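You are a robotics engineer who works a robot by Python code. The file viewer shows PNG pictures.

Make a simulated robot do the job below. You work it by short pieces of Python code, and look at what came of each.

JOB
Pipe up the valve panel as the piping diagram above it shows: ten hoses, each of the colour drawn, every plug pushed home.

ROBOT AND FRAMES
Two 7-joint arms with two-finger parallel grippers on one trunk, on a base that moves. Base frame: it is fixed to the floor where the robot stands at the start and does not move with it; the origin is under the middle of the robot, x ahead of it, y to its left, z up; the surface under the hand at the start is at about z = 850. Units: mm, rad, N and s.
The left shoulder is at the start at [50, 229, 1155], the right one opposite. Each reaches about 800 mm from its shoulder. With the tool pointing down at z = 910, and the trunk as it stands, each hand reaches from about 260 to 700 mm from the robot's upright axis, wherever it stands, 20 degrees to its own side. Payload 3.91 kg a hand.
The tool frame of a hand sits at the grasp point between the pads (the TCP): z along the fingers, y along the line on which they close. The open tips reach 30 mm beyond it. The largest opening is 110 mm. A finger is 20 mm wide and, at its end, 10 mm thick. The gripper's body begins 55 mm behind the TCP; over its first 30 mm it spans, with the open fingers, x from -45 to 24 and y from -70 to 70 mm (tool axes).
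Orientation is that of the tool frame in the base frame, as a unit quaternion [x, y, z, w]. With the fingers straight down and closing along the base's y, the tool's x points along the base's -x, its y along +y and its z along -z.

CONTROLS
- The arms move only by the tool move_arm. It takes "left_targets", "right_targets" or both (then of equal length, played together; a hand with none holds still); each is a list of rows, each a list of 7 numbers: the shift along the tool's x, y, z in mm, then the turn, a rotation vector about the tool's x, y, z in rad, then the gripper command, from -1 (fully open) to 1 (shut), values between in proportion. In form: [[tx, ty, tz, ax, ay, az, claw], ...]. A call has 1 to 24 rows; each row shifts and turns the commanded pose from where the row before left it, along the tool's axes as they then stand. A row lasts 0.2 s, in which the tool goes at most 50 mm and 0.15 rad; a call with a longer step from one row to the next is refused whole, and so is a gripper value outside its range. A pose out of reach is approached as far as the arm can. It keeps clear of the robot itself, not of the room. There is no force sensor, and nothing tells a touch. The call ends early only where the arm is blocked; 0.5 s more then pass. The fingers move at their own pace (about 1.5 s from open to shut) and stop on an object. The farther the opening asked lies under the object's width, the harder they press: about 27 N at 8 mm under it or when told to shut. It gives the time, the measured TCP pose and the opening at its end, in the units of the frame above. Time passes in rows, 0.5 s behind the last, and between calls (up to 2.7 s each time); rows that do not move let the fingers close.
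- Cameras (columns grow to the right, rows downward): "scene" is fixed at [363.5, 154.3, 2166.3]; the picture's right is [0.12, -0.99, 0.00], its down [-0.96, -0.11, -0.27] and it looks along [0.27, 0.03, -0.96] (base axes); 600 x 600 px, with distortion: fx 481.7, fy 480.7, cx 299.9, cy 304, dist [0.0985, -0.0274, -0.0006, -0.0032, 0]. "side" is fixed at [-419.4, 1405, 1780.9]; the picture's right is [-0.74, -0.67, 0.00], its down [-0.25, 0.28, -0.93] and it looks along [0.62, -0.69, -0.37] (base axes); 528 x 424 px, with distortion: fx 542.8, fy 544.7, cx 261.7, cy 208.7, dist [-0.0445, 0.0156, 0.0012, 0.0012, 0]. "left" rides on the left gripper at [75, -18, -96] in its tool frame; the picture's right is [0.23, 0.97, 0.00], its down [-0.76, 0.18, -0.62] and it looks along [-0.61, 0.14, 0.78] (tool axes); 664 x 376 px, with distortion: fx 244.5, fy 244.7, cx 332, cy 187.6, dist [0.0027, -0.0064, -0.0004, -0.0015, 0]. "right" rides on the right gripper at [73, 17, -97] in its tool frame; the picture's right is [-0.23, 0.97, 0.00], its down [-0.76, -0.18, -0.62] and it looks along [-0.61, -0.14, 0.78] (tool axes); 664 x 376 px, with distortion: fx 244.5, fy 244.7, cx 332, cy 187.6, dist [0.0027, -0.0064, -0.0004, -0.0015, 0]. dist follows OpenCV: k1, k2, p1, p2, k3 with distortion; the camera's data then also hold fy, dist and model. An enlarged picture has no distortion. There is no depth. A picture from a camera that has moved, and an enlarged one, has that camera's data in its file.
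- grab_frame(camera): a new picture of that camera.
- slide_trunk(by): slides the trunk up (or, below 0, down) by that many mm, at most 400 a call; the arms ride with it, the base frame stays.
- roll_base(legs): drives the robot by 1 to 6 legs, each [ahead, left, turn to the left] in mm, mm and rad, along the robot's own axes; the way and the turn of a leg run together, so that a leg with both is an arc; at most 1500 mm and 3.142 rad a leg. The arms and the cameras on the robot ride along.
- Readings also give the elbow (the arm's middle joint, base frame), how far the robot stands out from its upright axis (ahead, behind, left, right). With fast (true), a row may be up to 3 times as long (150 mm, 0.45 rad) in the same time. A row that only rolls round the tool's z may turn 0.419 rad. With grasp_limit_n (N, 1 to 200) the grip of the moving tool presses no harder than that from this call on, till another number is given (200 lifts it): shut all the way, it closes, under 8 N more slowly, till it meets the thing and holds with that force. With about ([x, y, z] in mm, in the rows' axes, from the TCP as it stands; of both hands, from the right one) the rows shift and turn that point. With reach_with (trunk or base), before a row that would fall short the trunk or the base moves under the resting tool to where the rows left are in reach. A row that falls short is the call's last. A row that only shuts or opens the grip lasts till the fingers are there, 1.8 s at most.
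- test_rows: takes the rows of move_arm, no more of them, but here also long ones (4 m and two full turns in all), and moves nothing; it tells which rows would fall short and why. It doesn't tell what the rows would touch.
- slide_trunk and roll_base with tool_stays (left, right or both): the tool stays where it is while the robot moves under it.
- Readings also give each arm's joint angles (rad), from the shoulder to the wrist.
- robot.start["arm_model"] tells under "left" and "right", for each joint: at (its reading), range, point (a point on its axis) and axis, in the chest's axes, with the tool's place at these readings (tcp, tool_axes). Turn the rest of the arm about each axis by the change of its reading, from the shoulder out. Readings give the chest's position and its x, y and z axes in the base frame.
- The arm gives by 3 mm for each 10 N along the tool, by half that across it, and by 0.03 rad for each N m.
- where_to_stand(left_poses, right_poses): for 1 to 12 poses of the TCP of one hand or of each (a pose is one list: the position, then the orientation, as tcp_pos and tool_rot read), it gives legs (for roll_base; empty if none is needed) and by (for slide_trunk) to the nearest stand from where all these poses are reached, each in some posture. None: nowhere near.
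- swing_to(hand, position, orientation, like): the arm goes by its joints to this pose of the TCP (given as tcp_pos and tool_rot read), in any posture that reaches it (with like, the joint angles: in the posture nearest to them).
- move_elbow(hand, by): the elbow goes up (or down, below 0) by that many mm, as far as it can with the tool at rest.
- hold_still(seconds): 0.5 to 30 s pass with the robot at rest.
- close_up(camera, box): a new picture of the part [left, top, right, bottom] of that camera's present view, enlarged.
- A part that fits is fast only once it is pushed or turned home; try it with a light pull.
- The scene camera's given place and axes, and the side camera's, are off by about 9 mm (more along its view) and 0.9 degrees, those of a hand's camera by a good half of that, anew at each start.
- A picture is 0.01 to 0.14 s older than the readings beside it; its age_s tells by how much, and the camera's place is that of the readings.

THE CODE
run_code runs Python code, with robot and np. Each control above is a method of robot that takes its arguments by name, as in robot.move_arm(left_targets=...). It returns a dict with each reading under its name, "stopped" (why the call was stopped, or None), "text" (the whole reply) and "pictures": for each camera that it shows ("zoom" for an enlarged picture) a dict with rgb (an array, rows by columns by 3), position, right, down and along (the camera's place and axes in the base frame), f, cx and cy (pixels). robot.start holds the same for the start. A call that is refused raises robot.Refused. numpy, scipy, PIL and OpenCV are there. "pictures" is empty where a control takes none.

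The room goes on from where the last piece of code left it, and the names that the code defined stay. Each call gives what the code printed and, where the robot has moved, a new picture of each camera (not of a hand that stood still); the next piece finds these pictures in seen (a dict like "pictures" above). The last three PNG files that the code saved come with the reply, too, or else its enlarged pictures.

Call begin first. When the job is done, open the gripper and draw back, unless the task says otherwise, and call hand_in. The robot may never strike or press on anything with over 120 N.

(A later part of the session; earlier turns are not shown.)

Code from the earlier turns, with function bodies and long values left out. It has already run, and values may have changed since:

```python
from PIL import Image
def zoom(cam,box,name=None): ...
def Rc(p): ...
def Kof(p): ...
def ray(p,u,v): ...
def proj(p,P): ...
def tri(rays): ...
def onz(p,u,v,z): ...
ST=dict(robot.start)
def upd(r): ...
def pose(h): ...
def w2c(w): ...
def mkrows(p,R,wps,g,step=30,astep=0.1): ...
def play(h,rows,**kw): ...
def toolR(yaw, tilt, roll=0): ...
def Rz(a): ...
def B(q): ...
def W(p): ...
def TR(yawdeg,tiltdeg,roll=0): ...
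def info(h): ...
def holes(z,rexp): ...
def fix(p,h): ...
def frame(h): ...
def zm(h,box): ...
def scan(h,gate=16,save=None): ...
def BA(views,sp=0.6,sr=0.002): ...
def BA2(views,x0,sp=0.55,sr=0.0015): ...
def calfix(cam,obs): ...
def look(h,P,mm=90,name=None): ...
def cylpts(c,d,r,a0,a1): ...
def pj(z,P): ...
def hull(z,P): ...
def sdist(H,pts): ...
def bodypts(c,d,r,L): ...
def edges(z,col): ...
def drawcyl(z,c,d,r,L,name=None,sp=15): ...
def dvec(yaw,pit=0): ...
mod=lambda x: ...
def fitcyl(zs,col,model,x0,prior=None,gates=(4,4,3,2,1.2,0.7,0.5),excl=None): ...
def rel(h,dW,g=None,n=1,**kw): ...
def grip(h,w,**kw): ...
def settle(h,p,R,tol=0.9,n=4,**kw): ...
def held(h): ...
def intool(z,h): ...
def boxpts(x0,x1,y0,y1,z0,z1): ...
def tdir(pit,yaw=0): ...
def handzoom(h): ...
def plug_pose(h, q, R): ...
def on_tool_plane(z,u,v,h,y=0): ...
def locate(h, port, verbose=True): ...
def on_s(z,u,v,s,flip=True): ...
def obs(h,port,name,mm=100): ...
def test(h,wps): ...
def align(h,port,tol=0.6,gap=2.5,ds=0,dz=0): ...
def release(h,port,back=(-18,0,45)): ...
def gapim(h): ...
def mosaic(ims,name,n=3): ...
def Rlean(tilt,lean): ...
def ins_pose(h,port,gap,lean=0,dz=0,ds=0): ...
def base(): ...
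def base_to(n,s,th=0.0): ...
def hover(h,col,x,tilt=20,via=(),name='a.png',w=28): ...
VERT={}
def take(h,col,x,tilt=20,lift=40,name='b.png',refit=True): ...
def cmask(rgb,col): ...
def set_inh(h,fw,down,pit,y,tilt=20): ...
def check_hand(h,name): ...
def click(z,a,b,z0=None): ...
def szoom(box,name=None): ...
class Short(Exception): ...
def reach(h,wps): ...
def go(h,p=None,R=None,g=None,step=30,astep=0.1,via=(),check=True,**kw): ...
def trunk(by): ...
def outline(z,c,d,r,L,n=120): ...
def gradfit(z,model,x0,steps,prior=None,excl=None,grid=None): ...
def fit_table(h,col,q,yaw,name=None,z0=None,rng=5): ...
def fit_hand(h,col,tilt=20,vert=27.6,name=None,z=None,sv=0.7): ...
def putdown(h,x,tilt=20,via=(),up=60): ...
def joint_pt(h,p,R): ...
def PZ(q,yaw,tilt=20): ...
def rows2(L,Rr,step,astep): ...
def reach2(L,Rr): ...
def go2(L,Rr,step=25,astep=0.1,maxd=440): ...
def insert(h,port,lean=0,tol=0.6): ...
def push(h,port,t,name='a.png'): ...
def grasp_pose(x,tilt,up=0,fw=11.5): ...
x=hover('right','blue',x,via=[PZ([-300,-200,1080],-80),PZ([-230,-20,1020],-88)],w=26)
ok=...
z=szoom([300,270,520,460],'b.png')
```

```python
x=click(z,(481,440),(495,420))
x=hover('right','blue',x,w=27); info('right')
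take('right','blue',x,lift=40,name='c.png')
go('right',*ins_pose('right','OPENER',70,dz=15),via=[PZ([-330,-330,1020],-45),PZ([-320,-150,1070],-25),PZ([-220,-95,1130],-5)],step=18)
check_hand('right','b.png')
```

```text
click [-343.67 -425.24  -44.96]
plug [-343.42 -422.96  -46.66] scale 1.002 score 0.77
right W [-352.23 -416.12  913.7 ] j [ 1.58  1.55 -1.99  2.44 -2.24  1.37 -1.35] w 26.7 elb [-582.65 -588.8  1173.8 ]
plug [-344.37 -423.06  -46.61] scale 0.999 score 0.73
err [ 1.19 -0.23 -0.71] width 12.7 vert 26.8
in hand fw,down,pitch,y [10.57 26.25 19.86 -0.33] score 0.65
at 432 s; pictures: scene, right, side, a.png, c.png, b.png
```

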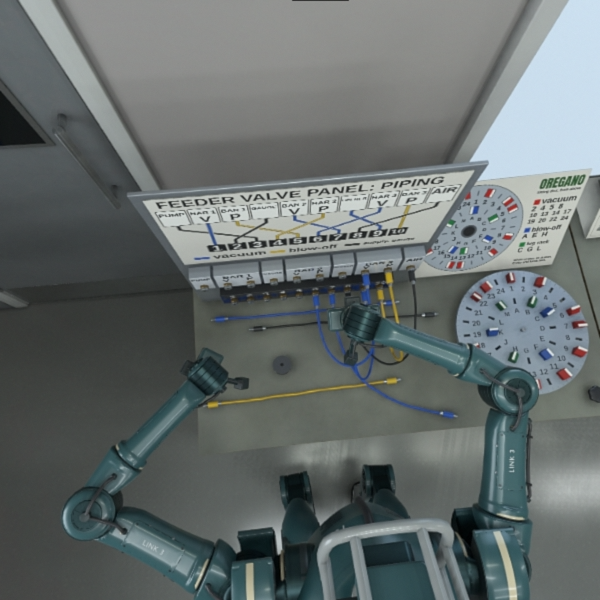

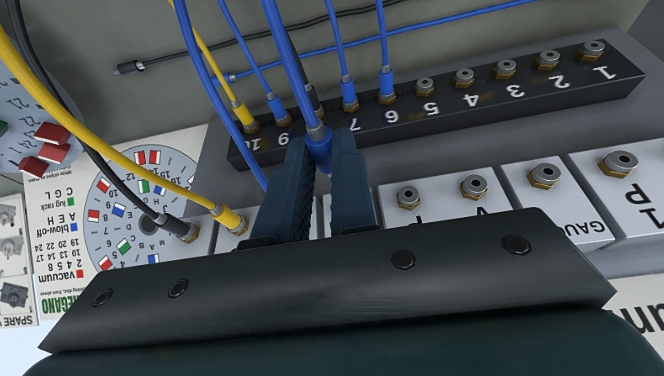

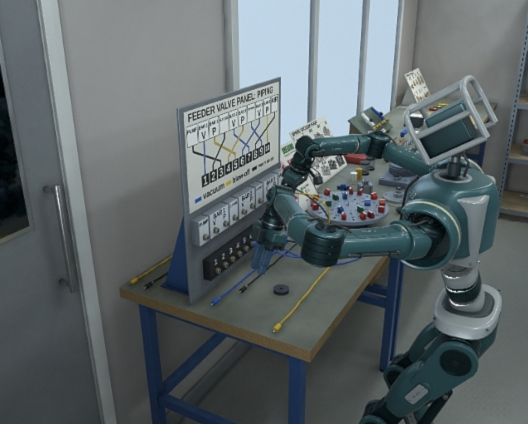

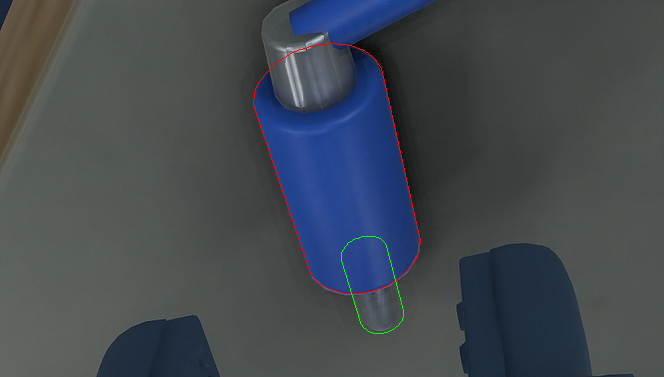

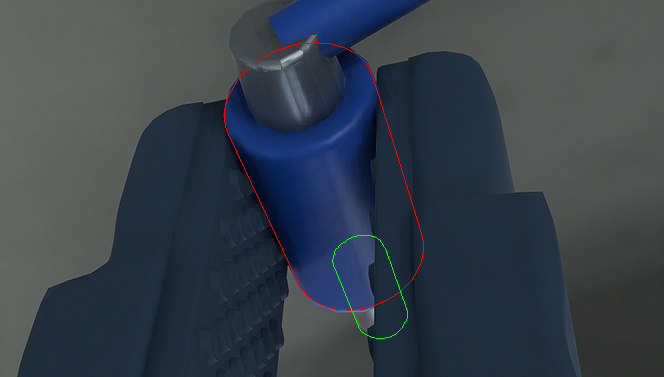

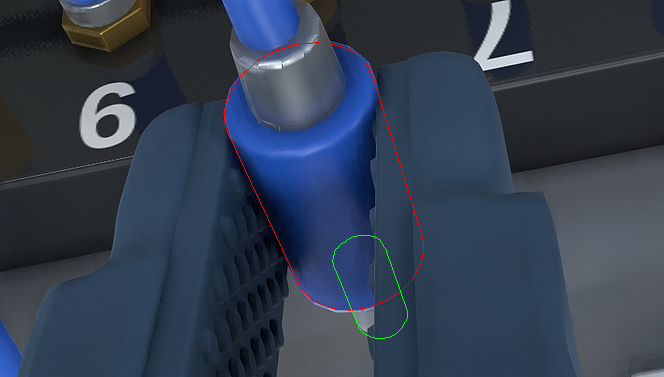

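```python
ok=insert('right','OPENER')
if ok:
    release('right','OPENER')
    go('right',*PZ([-290,-470,1120],-50),via=[PZ([-120,-160,1200],0)])
    z=szoom([280,260,500,460],'b.png')
```

```text
holes ['B2P', 'B2V'] corr [ 0.22 -0.11  0.72] tip-port [-2.38 -0.7   0.43] dir deg [ 0.15 -0.23]
aligned 2 [-2.93  0.31  0.42] [ 0.07 -0.29]
push 1.1>1.5 5.1>3.8 9.1>7.1 13.1>10.6 16.1>12.4 18.1>12.4 20.1>12.4 [12.39  0.15  0.  ]
light pull [12.59  0.17 -0.12]
final [12.37  0.17 -0.15]
home OPENER
at 451 s; pictures: scene, right, side, a.png, b.png
```

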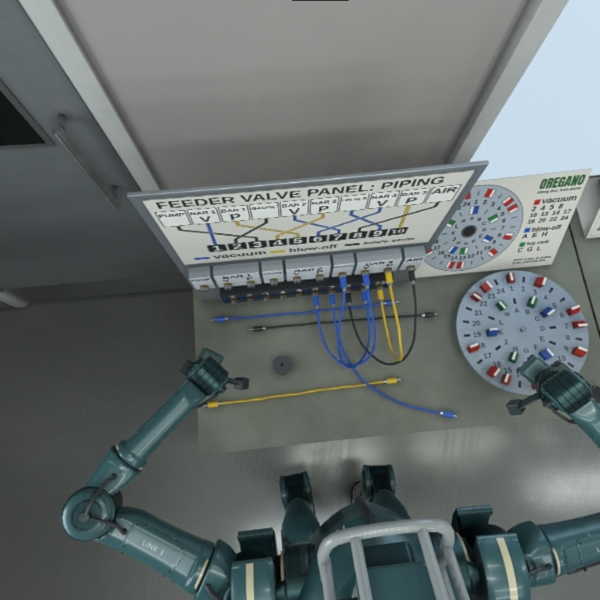

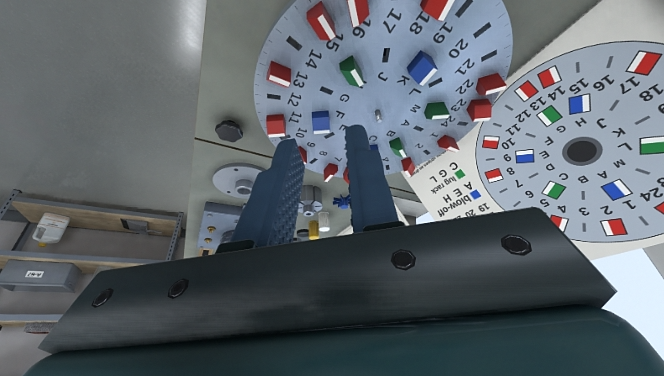

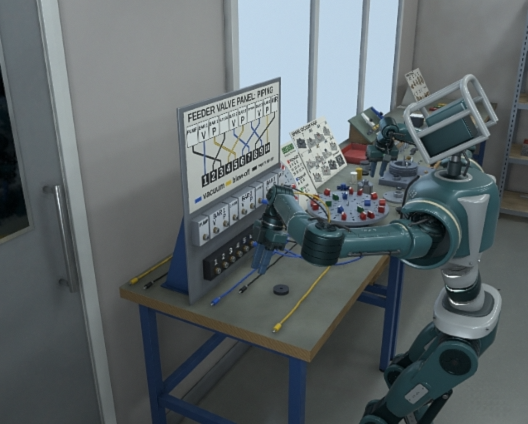

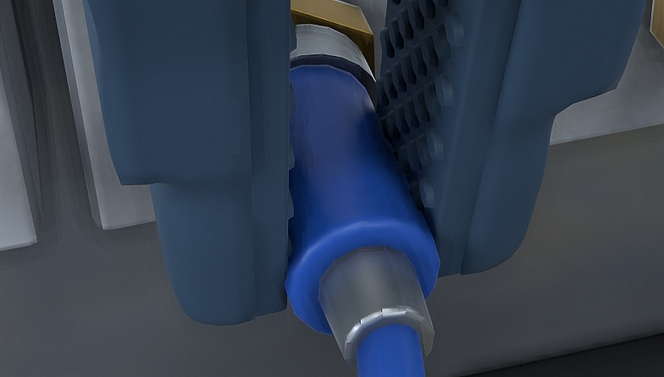

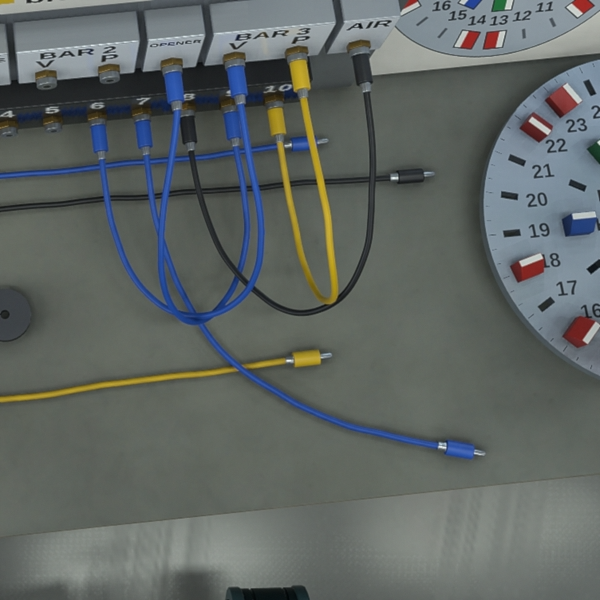

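```python
FW={'left':10.3,'right':11.5}
def take(h,col,x,tilt=20,lift=40,name='b.png',refit=True):
    p,R=grasp_pose(x,tilt,up=5,fw=FW[h]); go(h,p,R,step=10)
    if refit:
        x1=fit_table(h,col,x[:2],x[2],rng=2.5)
        if np.hypot(*(x1[:2]-x[:2]))<3.5 and abs(x1[2]-x[2])<4: x=(np.array(x[:3])+x1[:3])/2
    p,R=grasp_pose(x,tilt,fw=FW[h],up=-0.3); go(h,p,R,step=10); e=pose(h)[0]-p
    if e[2]>0.9 or np.hypot(e[0],e[1])>1.6: go(h,p,R,step=10); e=pose(h)[0]-p
    z0=pose(h)[0][2]; grip(h,0); VERT[h]=(z0+pose(h)[0][2])/2-(856.3 if h=='right' else 857.0); print('err',e,'width',ST[h+'_width'],'vert',round(VERT[h],1))
    rel(h,[0,0,lift],n=3); fit_hand(h,col,tilt,VERT[h],name)
x=hover('left','yellow',[-254,281,90],w=28)
take('left','yellow',x,lift=25,name='a.png')
go('left',*PZ([-320,440,925],95),step=12)
z=szoom([250,300,430,460],'b.png'); info('left')
```

```text
plug [-251.77  279.98   92.37] scale 1.003 score 0.76
plug [-252.13  282.07   92.66] scale 1.006 score 0.76
err [-0.21 -1.11  0.19] width 12.9 vert 26.9
in hand fw,down,pitch,y [12.64 26.99 19.07 -0.02] score 0.78
left W [-320.22  439.94  925.9 ] j [ 1.62  1.55 -1.91  2.   -1.98  1.5  -0.98] w 12.9 elb [-582.07  485.53 1182.2 ]
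at 461 s; pictures: scene, left, side, a.png, b.png
```

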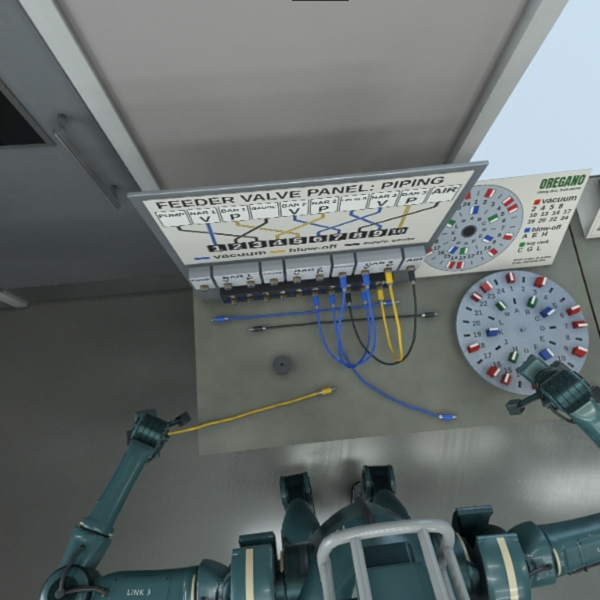

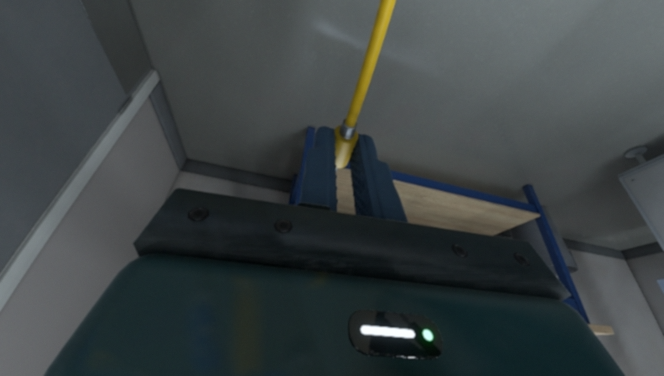

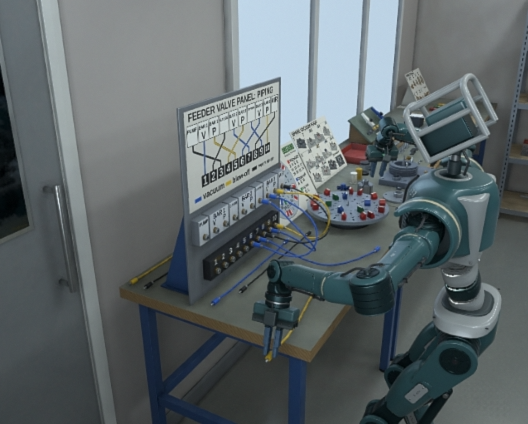

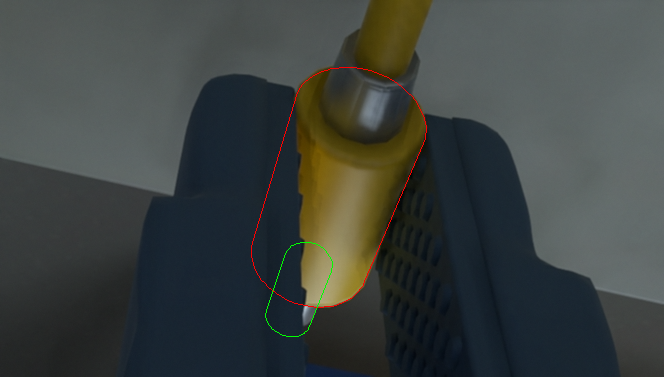

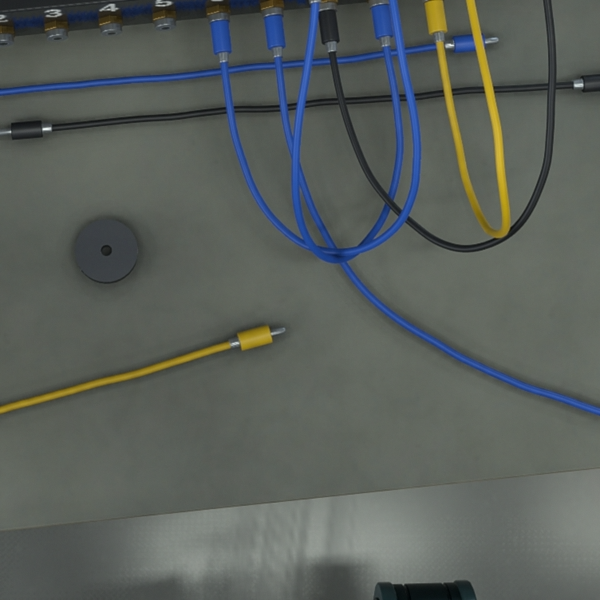

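```python
x=click(z,(241,341),(270,334))
x=hover('right','yellow',x,via=[PZ([-320,-200,1100],-80),PZ([-280,-20,1020],-85)],w=28)
take('right','yellow',x,lift=30,name='c.png')
go2([PZ([-320,390,1040],85),PZ([-220,170,1040],30),ins_pose('left',5,60,10,dz=10,ds=10)],
    [PZ([-280,-30,1040],-85),PZ([-310,-190,1060],-75),PZ([-310,-240,1050],-70)])
check_hand('left','b.png')
ok=insert('left',5,10,tol=0.8)
if ok:
    release('left',5,back=(-18,8,44))
    go('left',*PZ([-200,300,1040],40),via=[(B([-90,100,1020]),Rlean(20,5))])
    putdown('right',[-340,-255,-105])
    go('right',*PZ([-300,-380,1100],-60))
    z=szoom([200,270,470,460],'c.png')
```

```text
click [-247.87  -27.42  -82.36]
plug [-248.2   -27.99  -80.95] scale 1.009 score 0.8
plug [-248.86  -27.76  -80.76] scale 1.006 score 0.81
err [ 0.75 -0.29 -0.71] width 13.2 vert 26.6
in hand fw,down,pitch,y [ 8.7  27.01 20.67 -0.08] score 0.68
holes [2, 3] corr [ 0.26  0.17 -1.41] tip-port [-3.43 -0.05  0.23] dir deg [-0.33 -0.3 ]
aligned 0 [-3.43 -0.05  0.23] [-0.33 -0.3 ]
push 0.6>0.1 4.6>3.2 8.6>5.9 12.6>8.2 15.6>12.4 17.6>12.4 19.6>12.4 21.6>12.6 [12.65  0.24  0.32]
light pull [12.48  0.19  0.63]
final [12.45  0.25  0.67]
home 5
at 499 s; pictures: scene, right, left, side, b.png, a.png, c.png
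```

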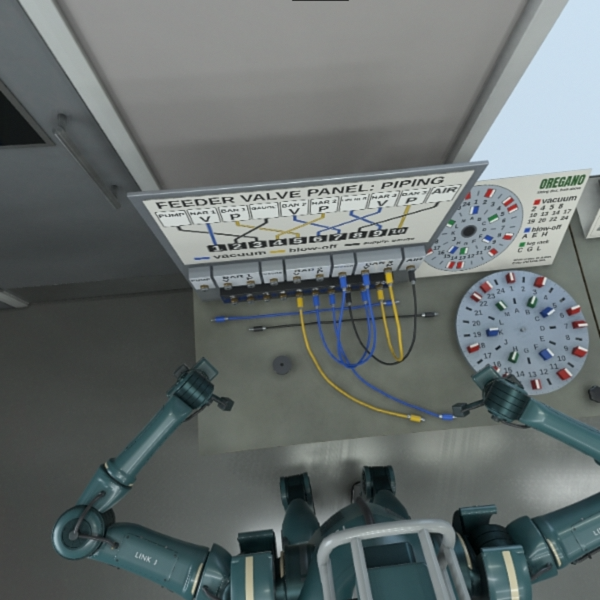

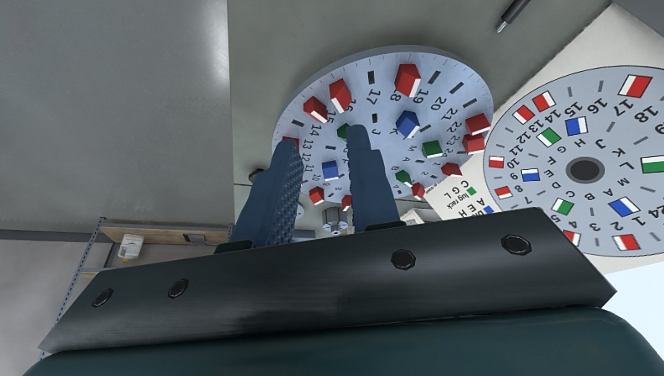

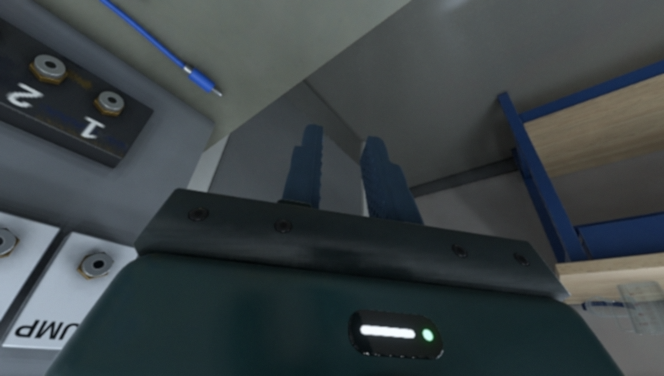

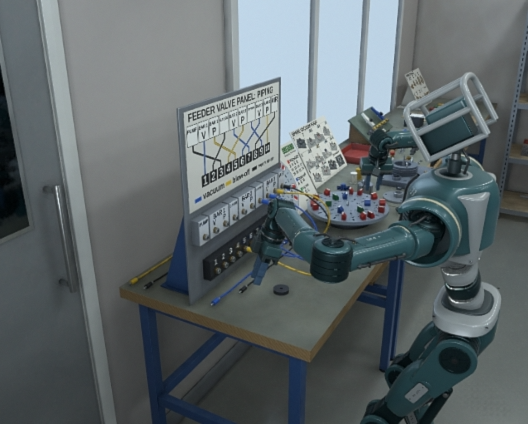

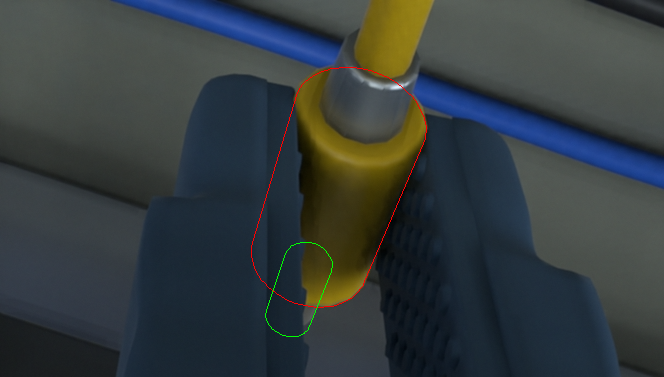

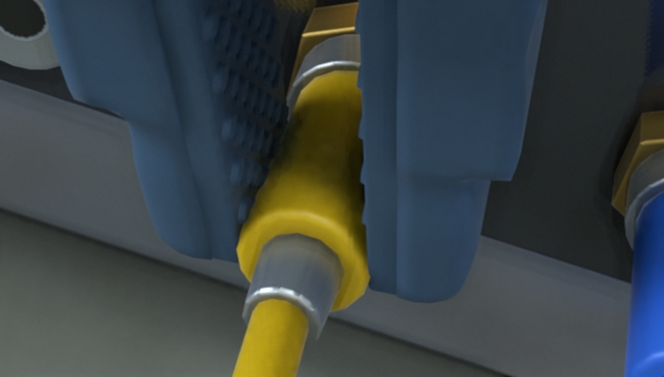

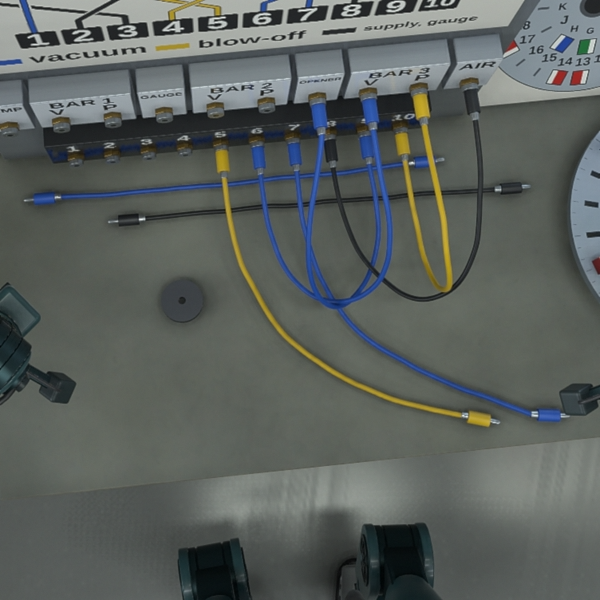

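```python
base_to(-660,60)
grip('left',0)
go('left',*PZ([-100,160,960],0,25),via=[PZ([-180,250,1020],0,25)])
xb=fit_table('left','black',[-57,146],90,'a.png')
xh1=fit_table('left','blue',[-20,250],88,'b.png')
z=look('left',B([-45,170,857]),mm=200,name='c.png')
```

```text
base [-656.45   55.1    -0.  ]
plug [-55.29 145.95  89.6 ] scale 1.019 score 0.52
plug [-15.61 250.98  89.47] scale 1.003 score 0.7
at 505 s; pictures: scene, right, left, side, a.png, b.png, c.png
```

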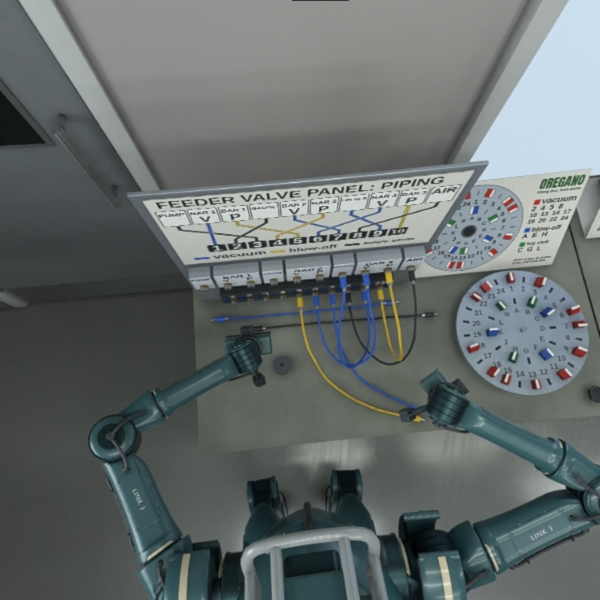

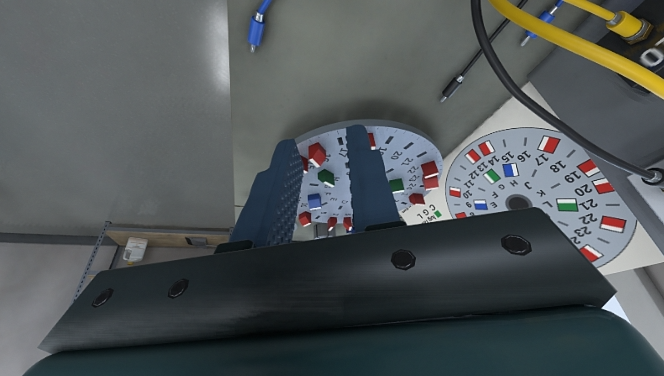

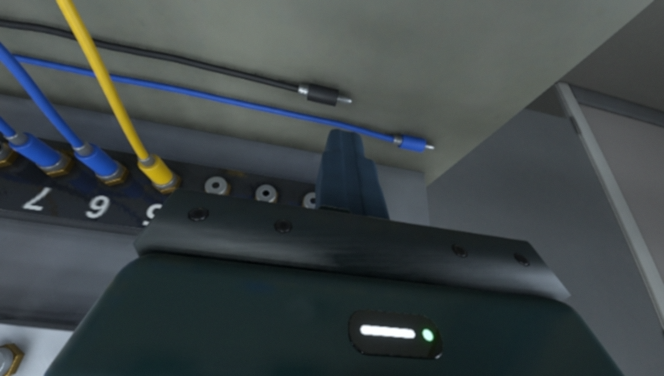

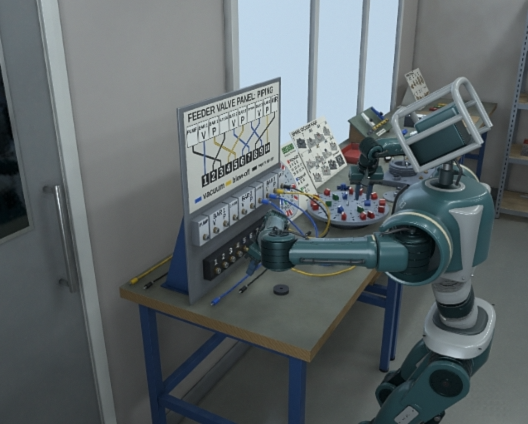

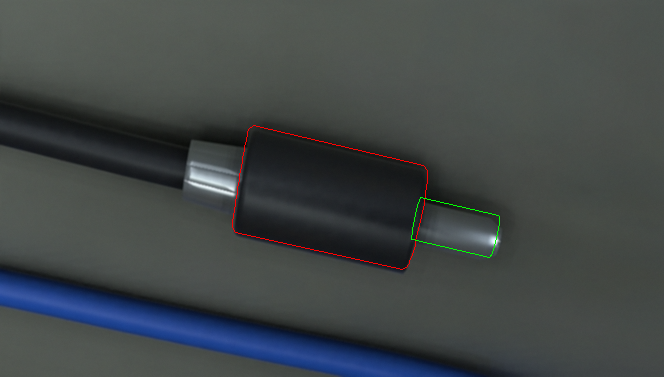

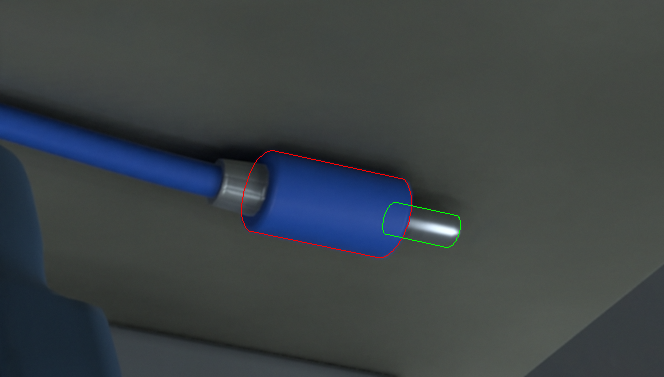

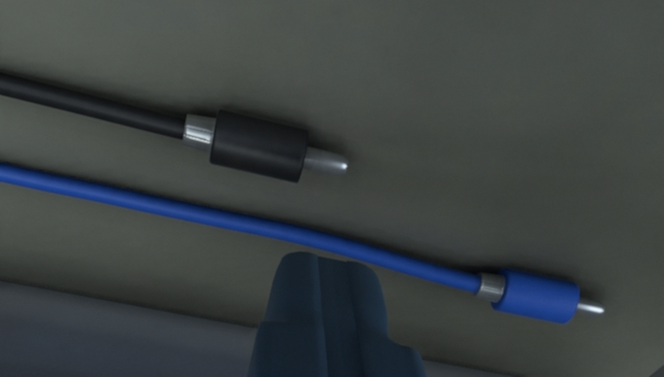

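```python
R=TR(0,25); p=B([-45.6,140,885]); ax=R[:,2]
go('left',p-ax*40,R,step=15); settle('left',p-ax*40,R,tol=1.5,n=1)
go('left',p,R,step=6); info('left')
Image.fromarray(handzoom('left')['rgb']).save('a.png')
rel('left',[-58,0,0],n=10)
rel('left',[4,0,0]); rel('left',[-10,0,60],n=3)
z=look('left',B([-110,150,857]),mm=200,name='b.png')
```

```text
left W [-44.25 137.92 885.5 ] j [ 1.43  0.31 -1.77  1.23 -2.02  1.06 -2.04] w 0.2 elb [-309.54  361.95 1138.8 ]
at 513 s; pictures: scene, left, side, a.png, b.png
```

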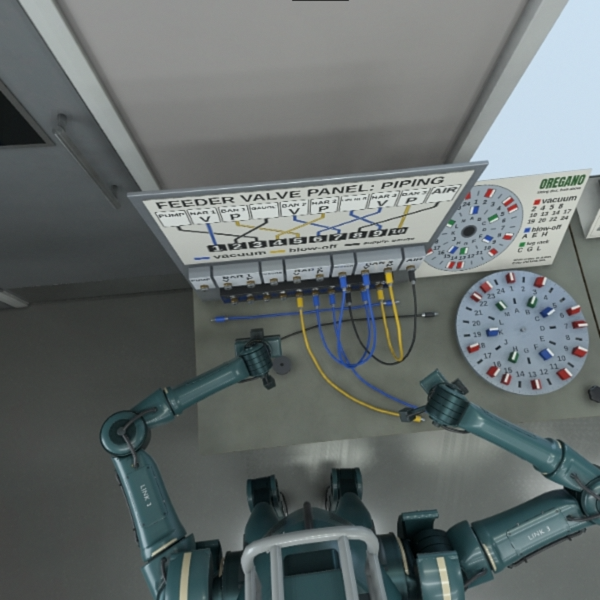

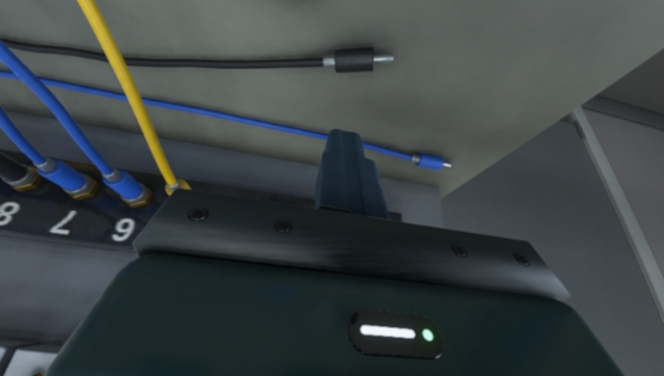

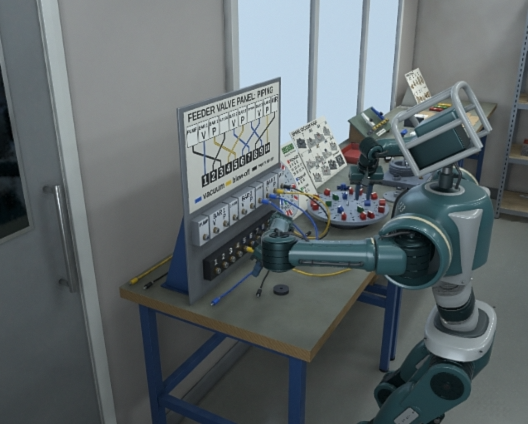

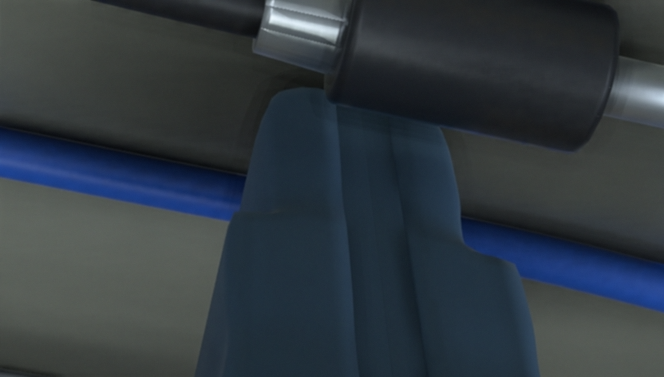

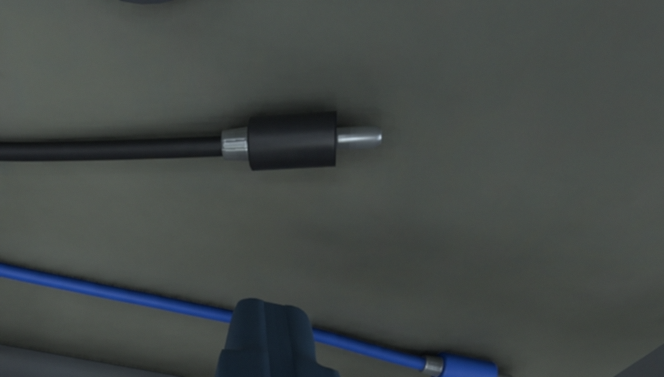

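```python
x=click(z,(250,143),(336,139))
x=fit_table('left','black',x[:2],x[2])
grip('left',28)
xq=np.array([x[0],x[1],min(x[2],98)])
p,R=grasp_pose(xq,20,up=30); go('left',p,R,via=[PZ([-130,160,990],50,20)])
x=fit_table('left','black',x[:2],x[2],'a.png'); info('left')
print('cam',W(frame('left')['position']))
zoom('side',[190,200,330,310],'b.png'); szoom([220,270,340,390],'c.png');
```

```text
click [-110.86  138.19  107.73]
plug [-111.07  137.97  109.02] scale 1.005 score 0.56
plug [-111.19  138.08  108.7 ] scale 0.992 score 0.76
left W [-113.33  125.87  912.9 ] j [ 1.43  0.06 -1.65  0.96 -1.81  1.72 -0.52] w 28.2 elb [-300.69  284.05 1138.2 ]
cam [-75.27  25.98 989.45]
at 518 s; pictures: scene, left, side, a.png, b.png, c.png
```

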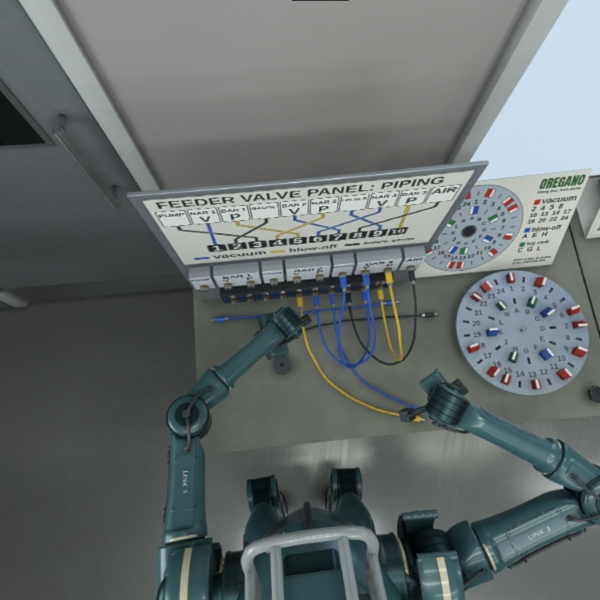

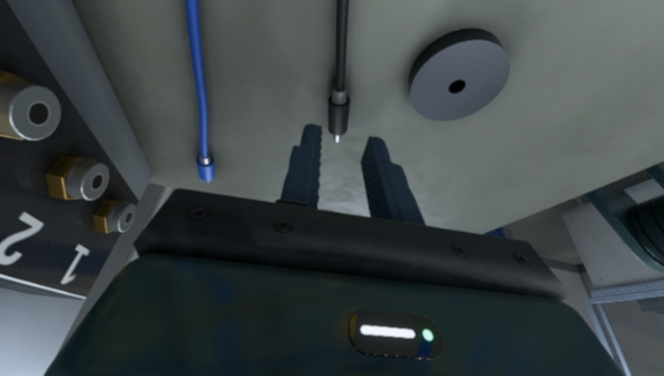

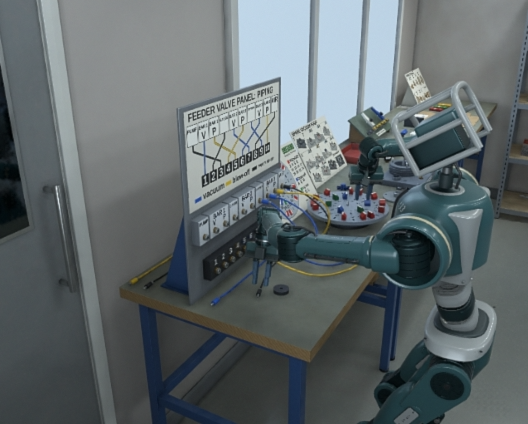

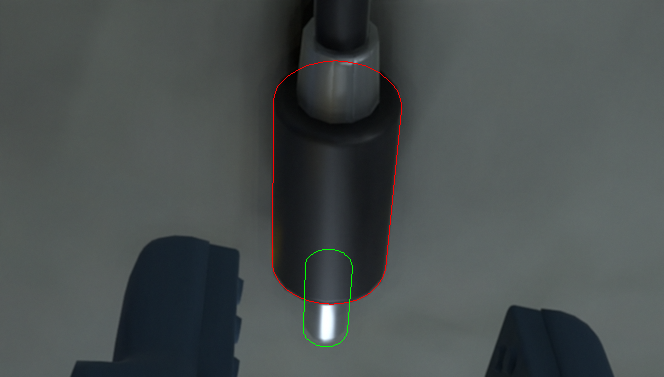

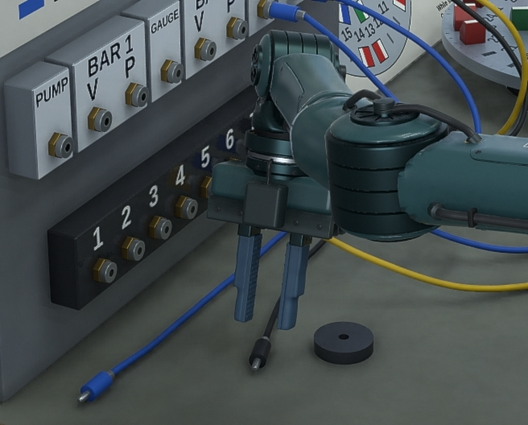

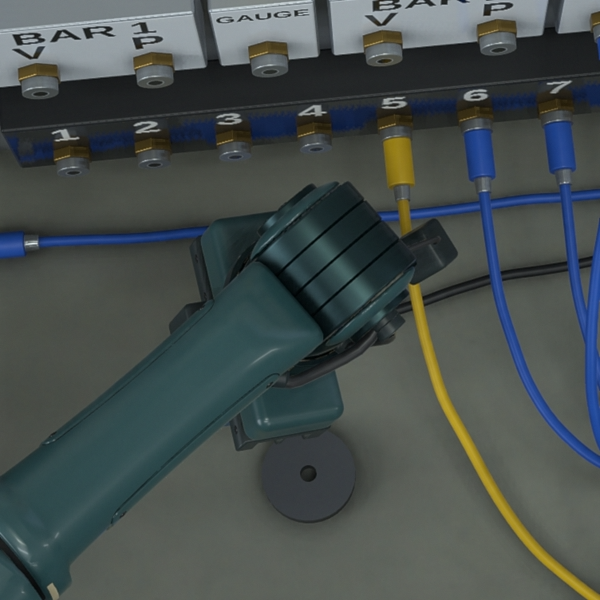

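```python
take('left','black',[x[0],x[1],98],lift=20,name='a.png',refit=False)
go('left',*PZ([-100,400,915],90),via=[PZ([-105,220,910],92)],step=12)
go('right',*PZ([-300,-250,1130],-60))
base_to(-660,215); info('left')
go('left',*PZ([-100,600,925],90),step=12)
z=szoom([180,270,400,460],'b.png')
```

```text
err [-1.15 -0.84  2.19] width 12.9 vert 28.8
in hand fw,down,pitch,y [12.95 28.48 20.14  0.2 ] score 0.63
base [-663.35  218.52    0.  ]
left W [-104.19  564.19  918.4 ] j [ 1.48  0.7  -1.7   1.24 -1.87  1.55 -0.99] w 12.9 elb [-367.33  632.51 1155.8 ]
at 533 s; pictures: scene, right, left, side, a.png, b.png
```

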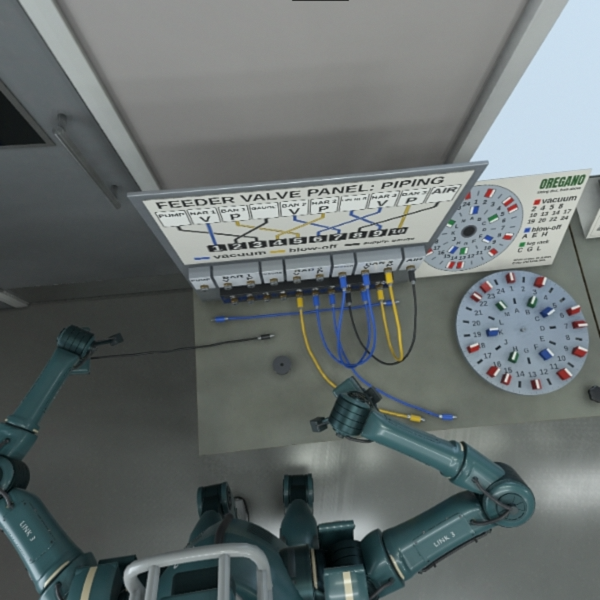

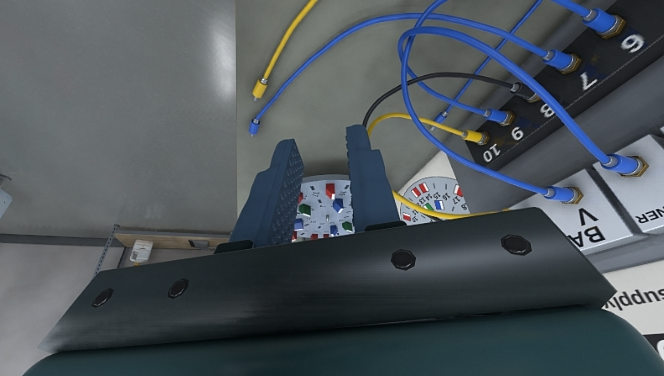

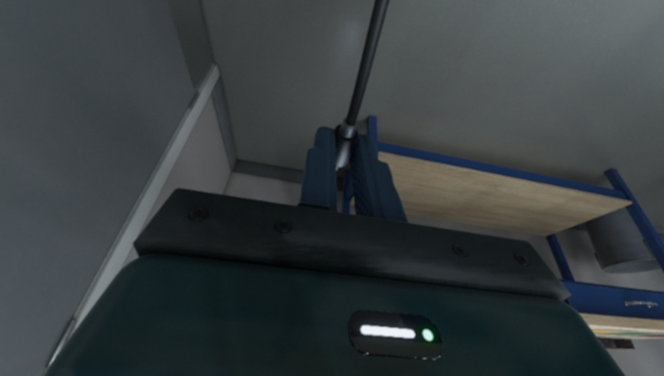

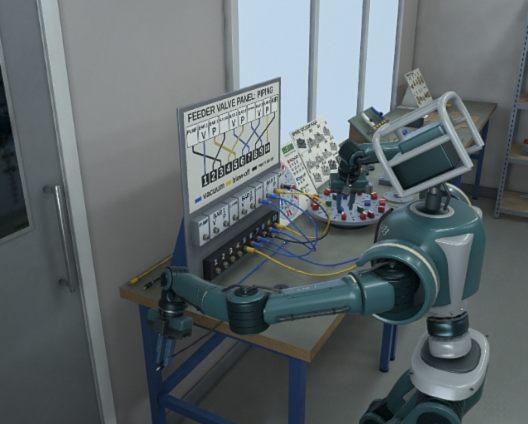

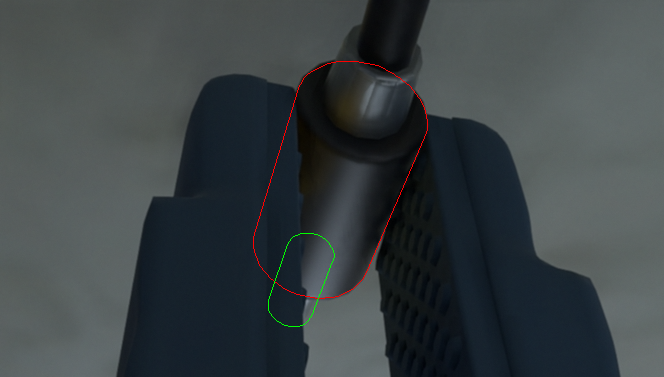

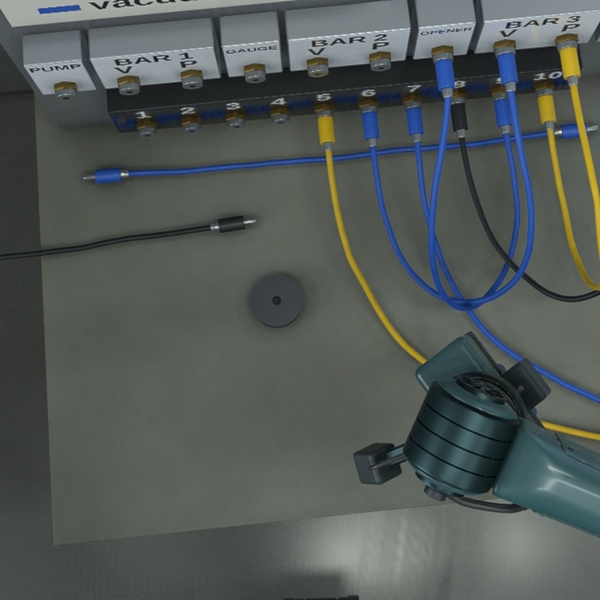

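```python
go('left',*PZ([-400,610,935],110),via=[PZ([-200,630,930],97)],step=12)
z=szoom([180,270,400,460],'b.png')
```

```text
at 539 s; pictures: scene, left, side, b.png
```

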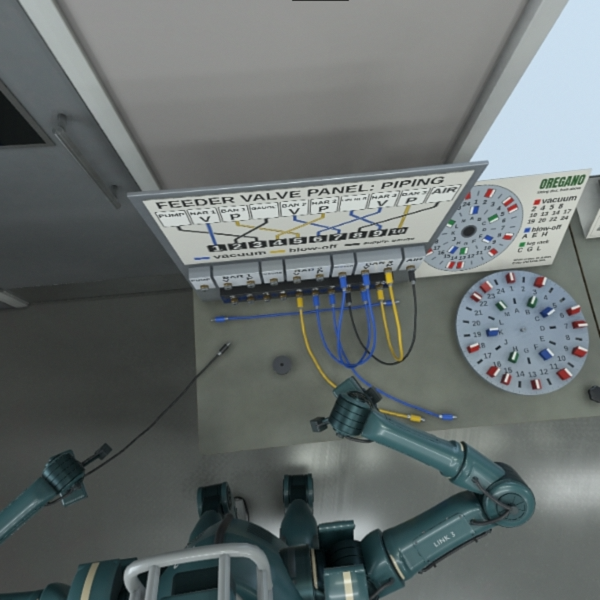

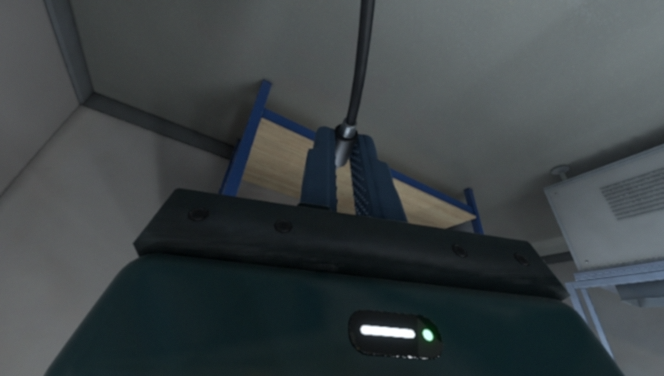

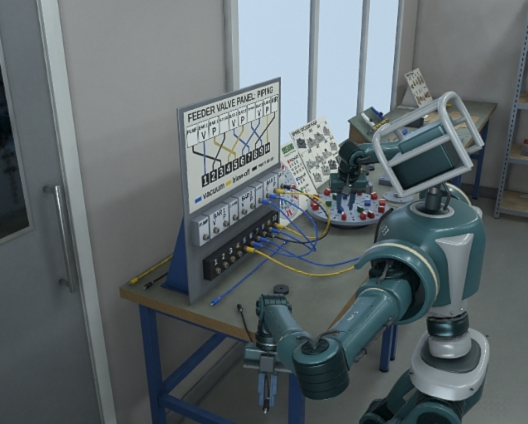

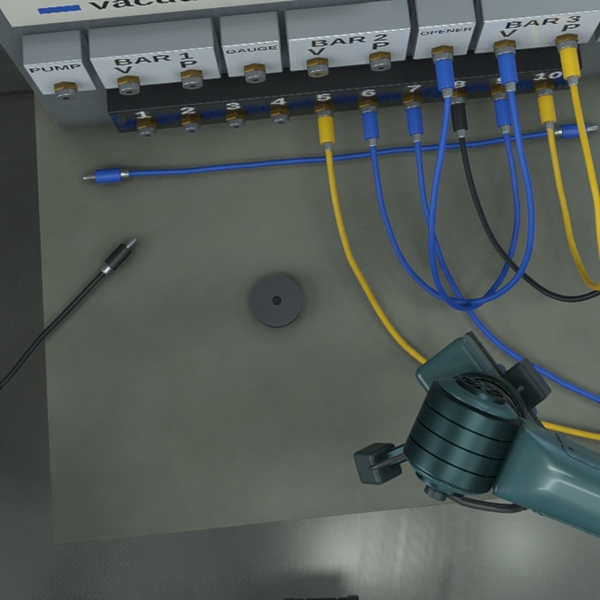

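```python
x=click(z,(110,265),(127,247))
print(reach('right',[PZ([-200,150,1020],-50),grasp_pose(x,20,30),grasp_pose(x,20)]))
x=hover('right','black',x,via=[PZ([-200,150,1020],-50)],w=30); info('right')
take('right','black',x,lift=30,name='c.png')
```

```text
click [-102.73  244.23  -47.41]
every row is in reach
plug [-102.98  244.13  -46.99] scale 0.981 score 0.59
right W [-111.6   253.05  915.5 ] j [ 1.57 -0.15 -1.92  0.95 -1.7   1.41 -1.17] w 29.8 elb [-309.78   55.86 1172.  ]
plug [-103.61  245.71  -47.38] scale 0.982 score 0.6
err [-1.31  0.59 -0.11] width 12.7 vert 27.6
in hand fw,down,pitch,y [12.59 27.66 19.99 -0.13] score 0.65
at 547 s; pictures: scene, right, side, a.png, c.png
```

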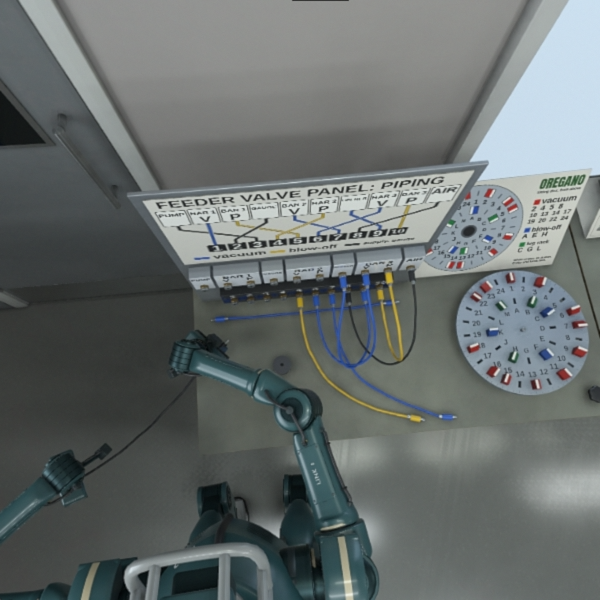

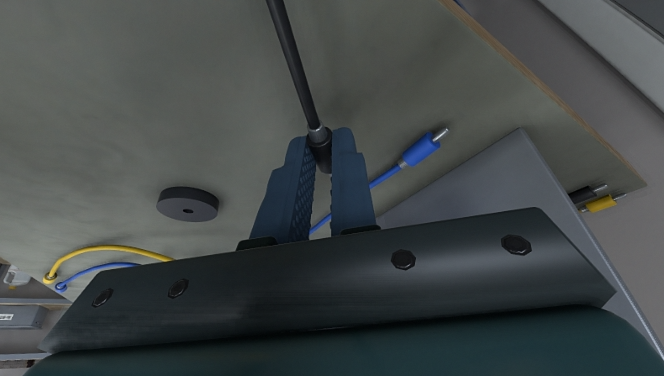

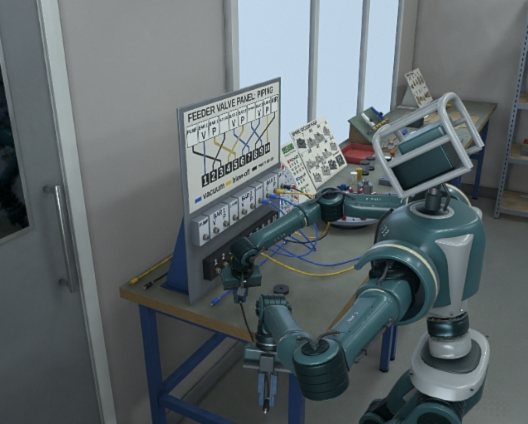

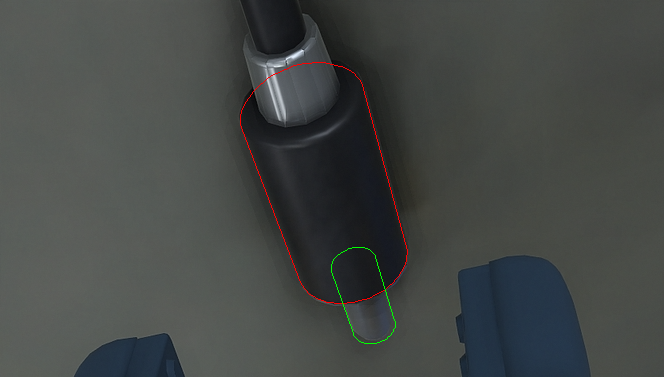

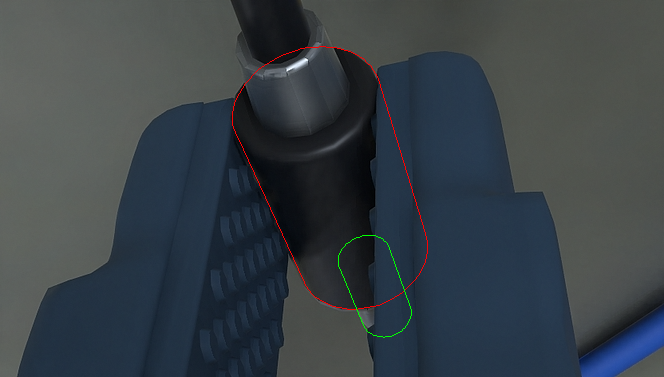

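```python
go2([PZ([-340,590,1050],95),PZ([-240,440,1060],50)],[PZ([-200,200,1050],-65),PZ([-290,70,1070],-75)])
base_to(-660,120)
go2([PZ([-200,300,1040],25),ins_pose('left',2,60,5,dz=10,ds=5)],[PZ([-310,-60,1060],-75),PZ([-310,-110,1050],-70)])
check_hand('left','b.png')
ok=insert('left',2,5,tol=0.8)
if ok:
    release('left',2,back=(-18,4,44))
    go('left',*PZ([-200,400,1040],20),via=[(B([-90,230,1020]),Rlean(20,0))])
    z=szoom([200,270,470,460],'c.png')
```

```text
base [-657.98  120.4     0.  ]
holes [3, 4] corr [-0.14 -0.07 -0.93] tip-port [-2.89  0.38 -0.02] dir deg [ 0.4  -0.22]
aligned 0 [-2.89  0.38 -0.02] [ 0.4  -0.22]
push 1.1>1.6 5.1>3.7 9.1>6.8 13.1>8.8 16.1>13.1 18.1>13.1 20.1>13.1 22.1>13.1 [13.12  0.09 -0.58]
light pull [13.08  0.1  -0.37]
final [13.1   0.1  -0.45]
home 2
at 572 s; pictures: scene, right, left, side, b.png, a.png, c.png
```

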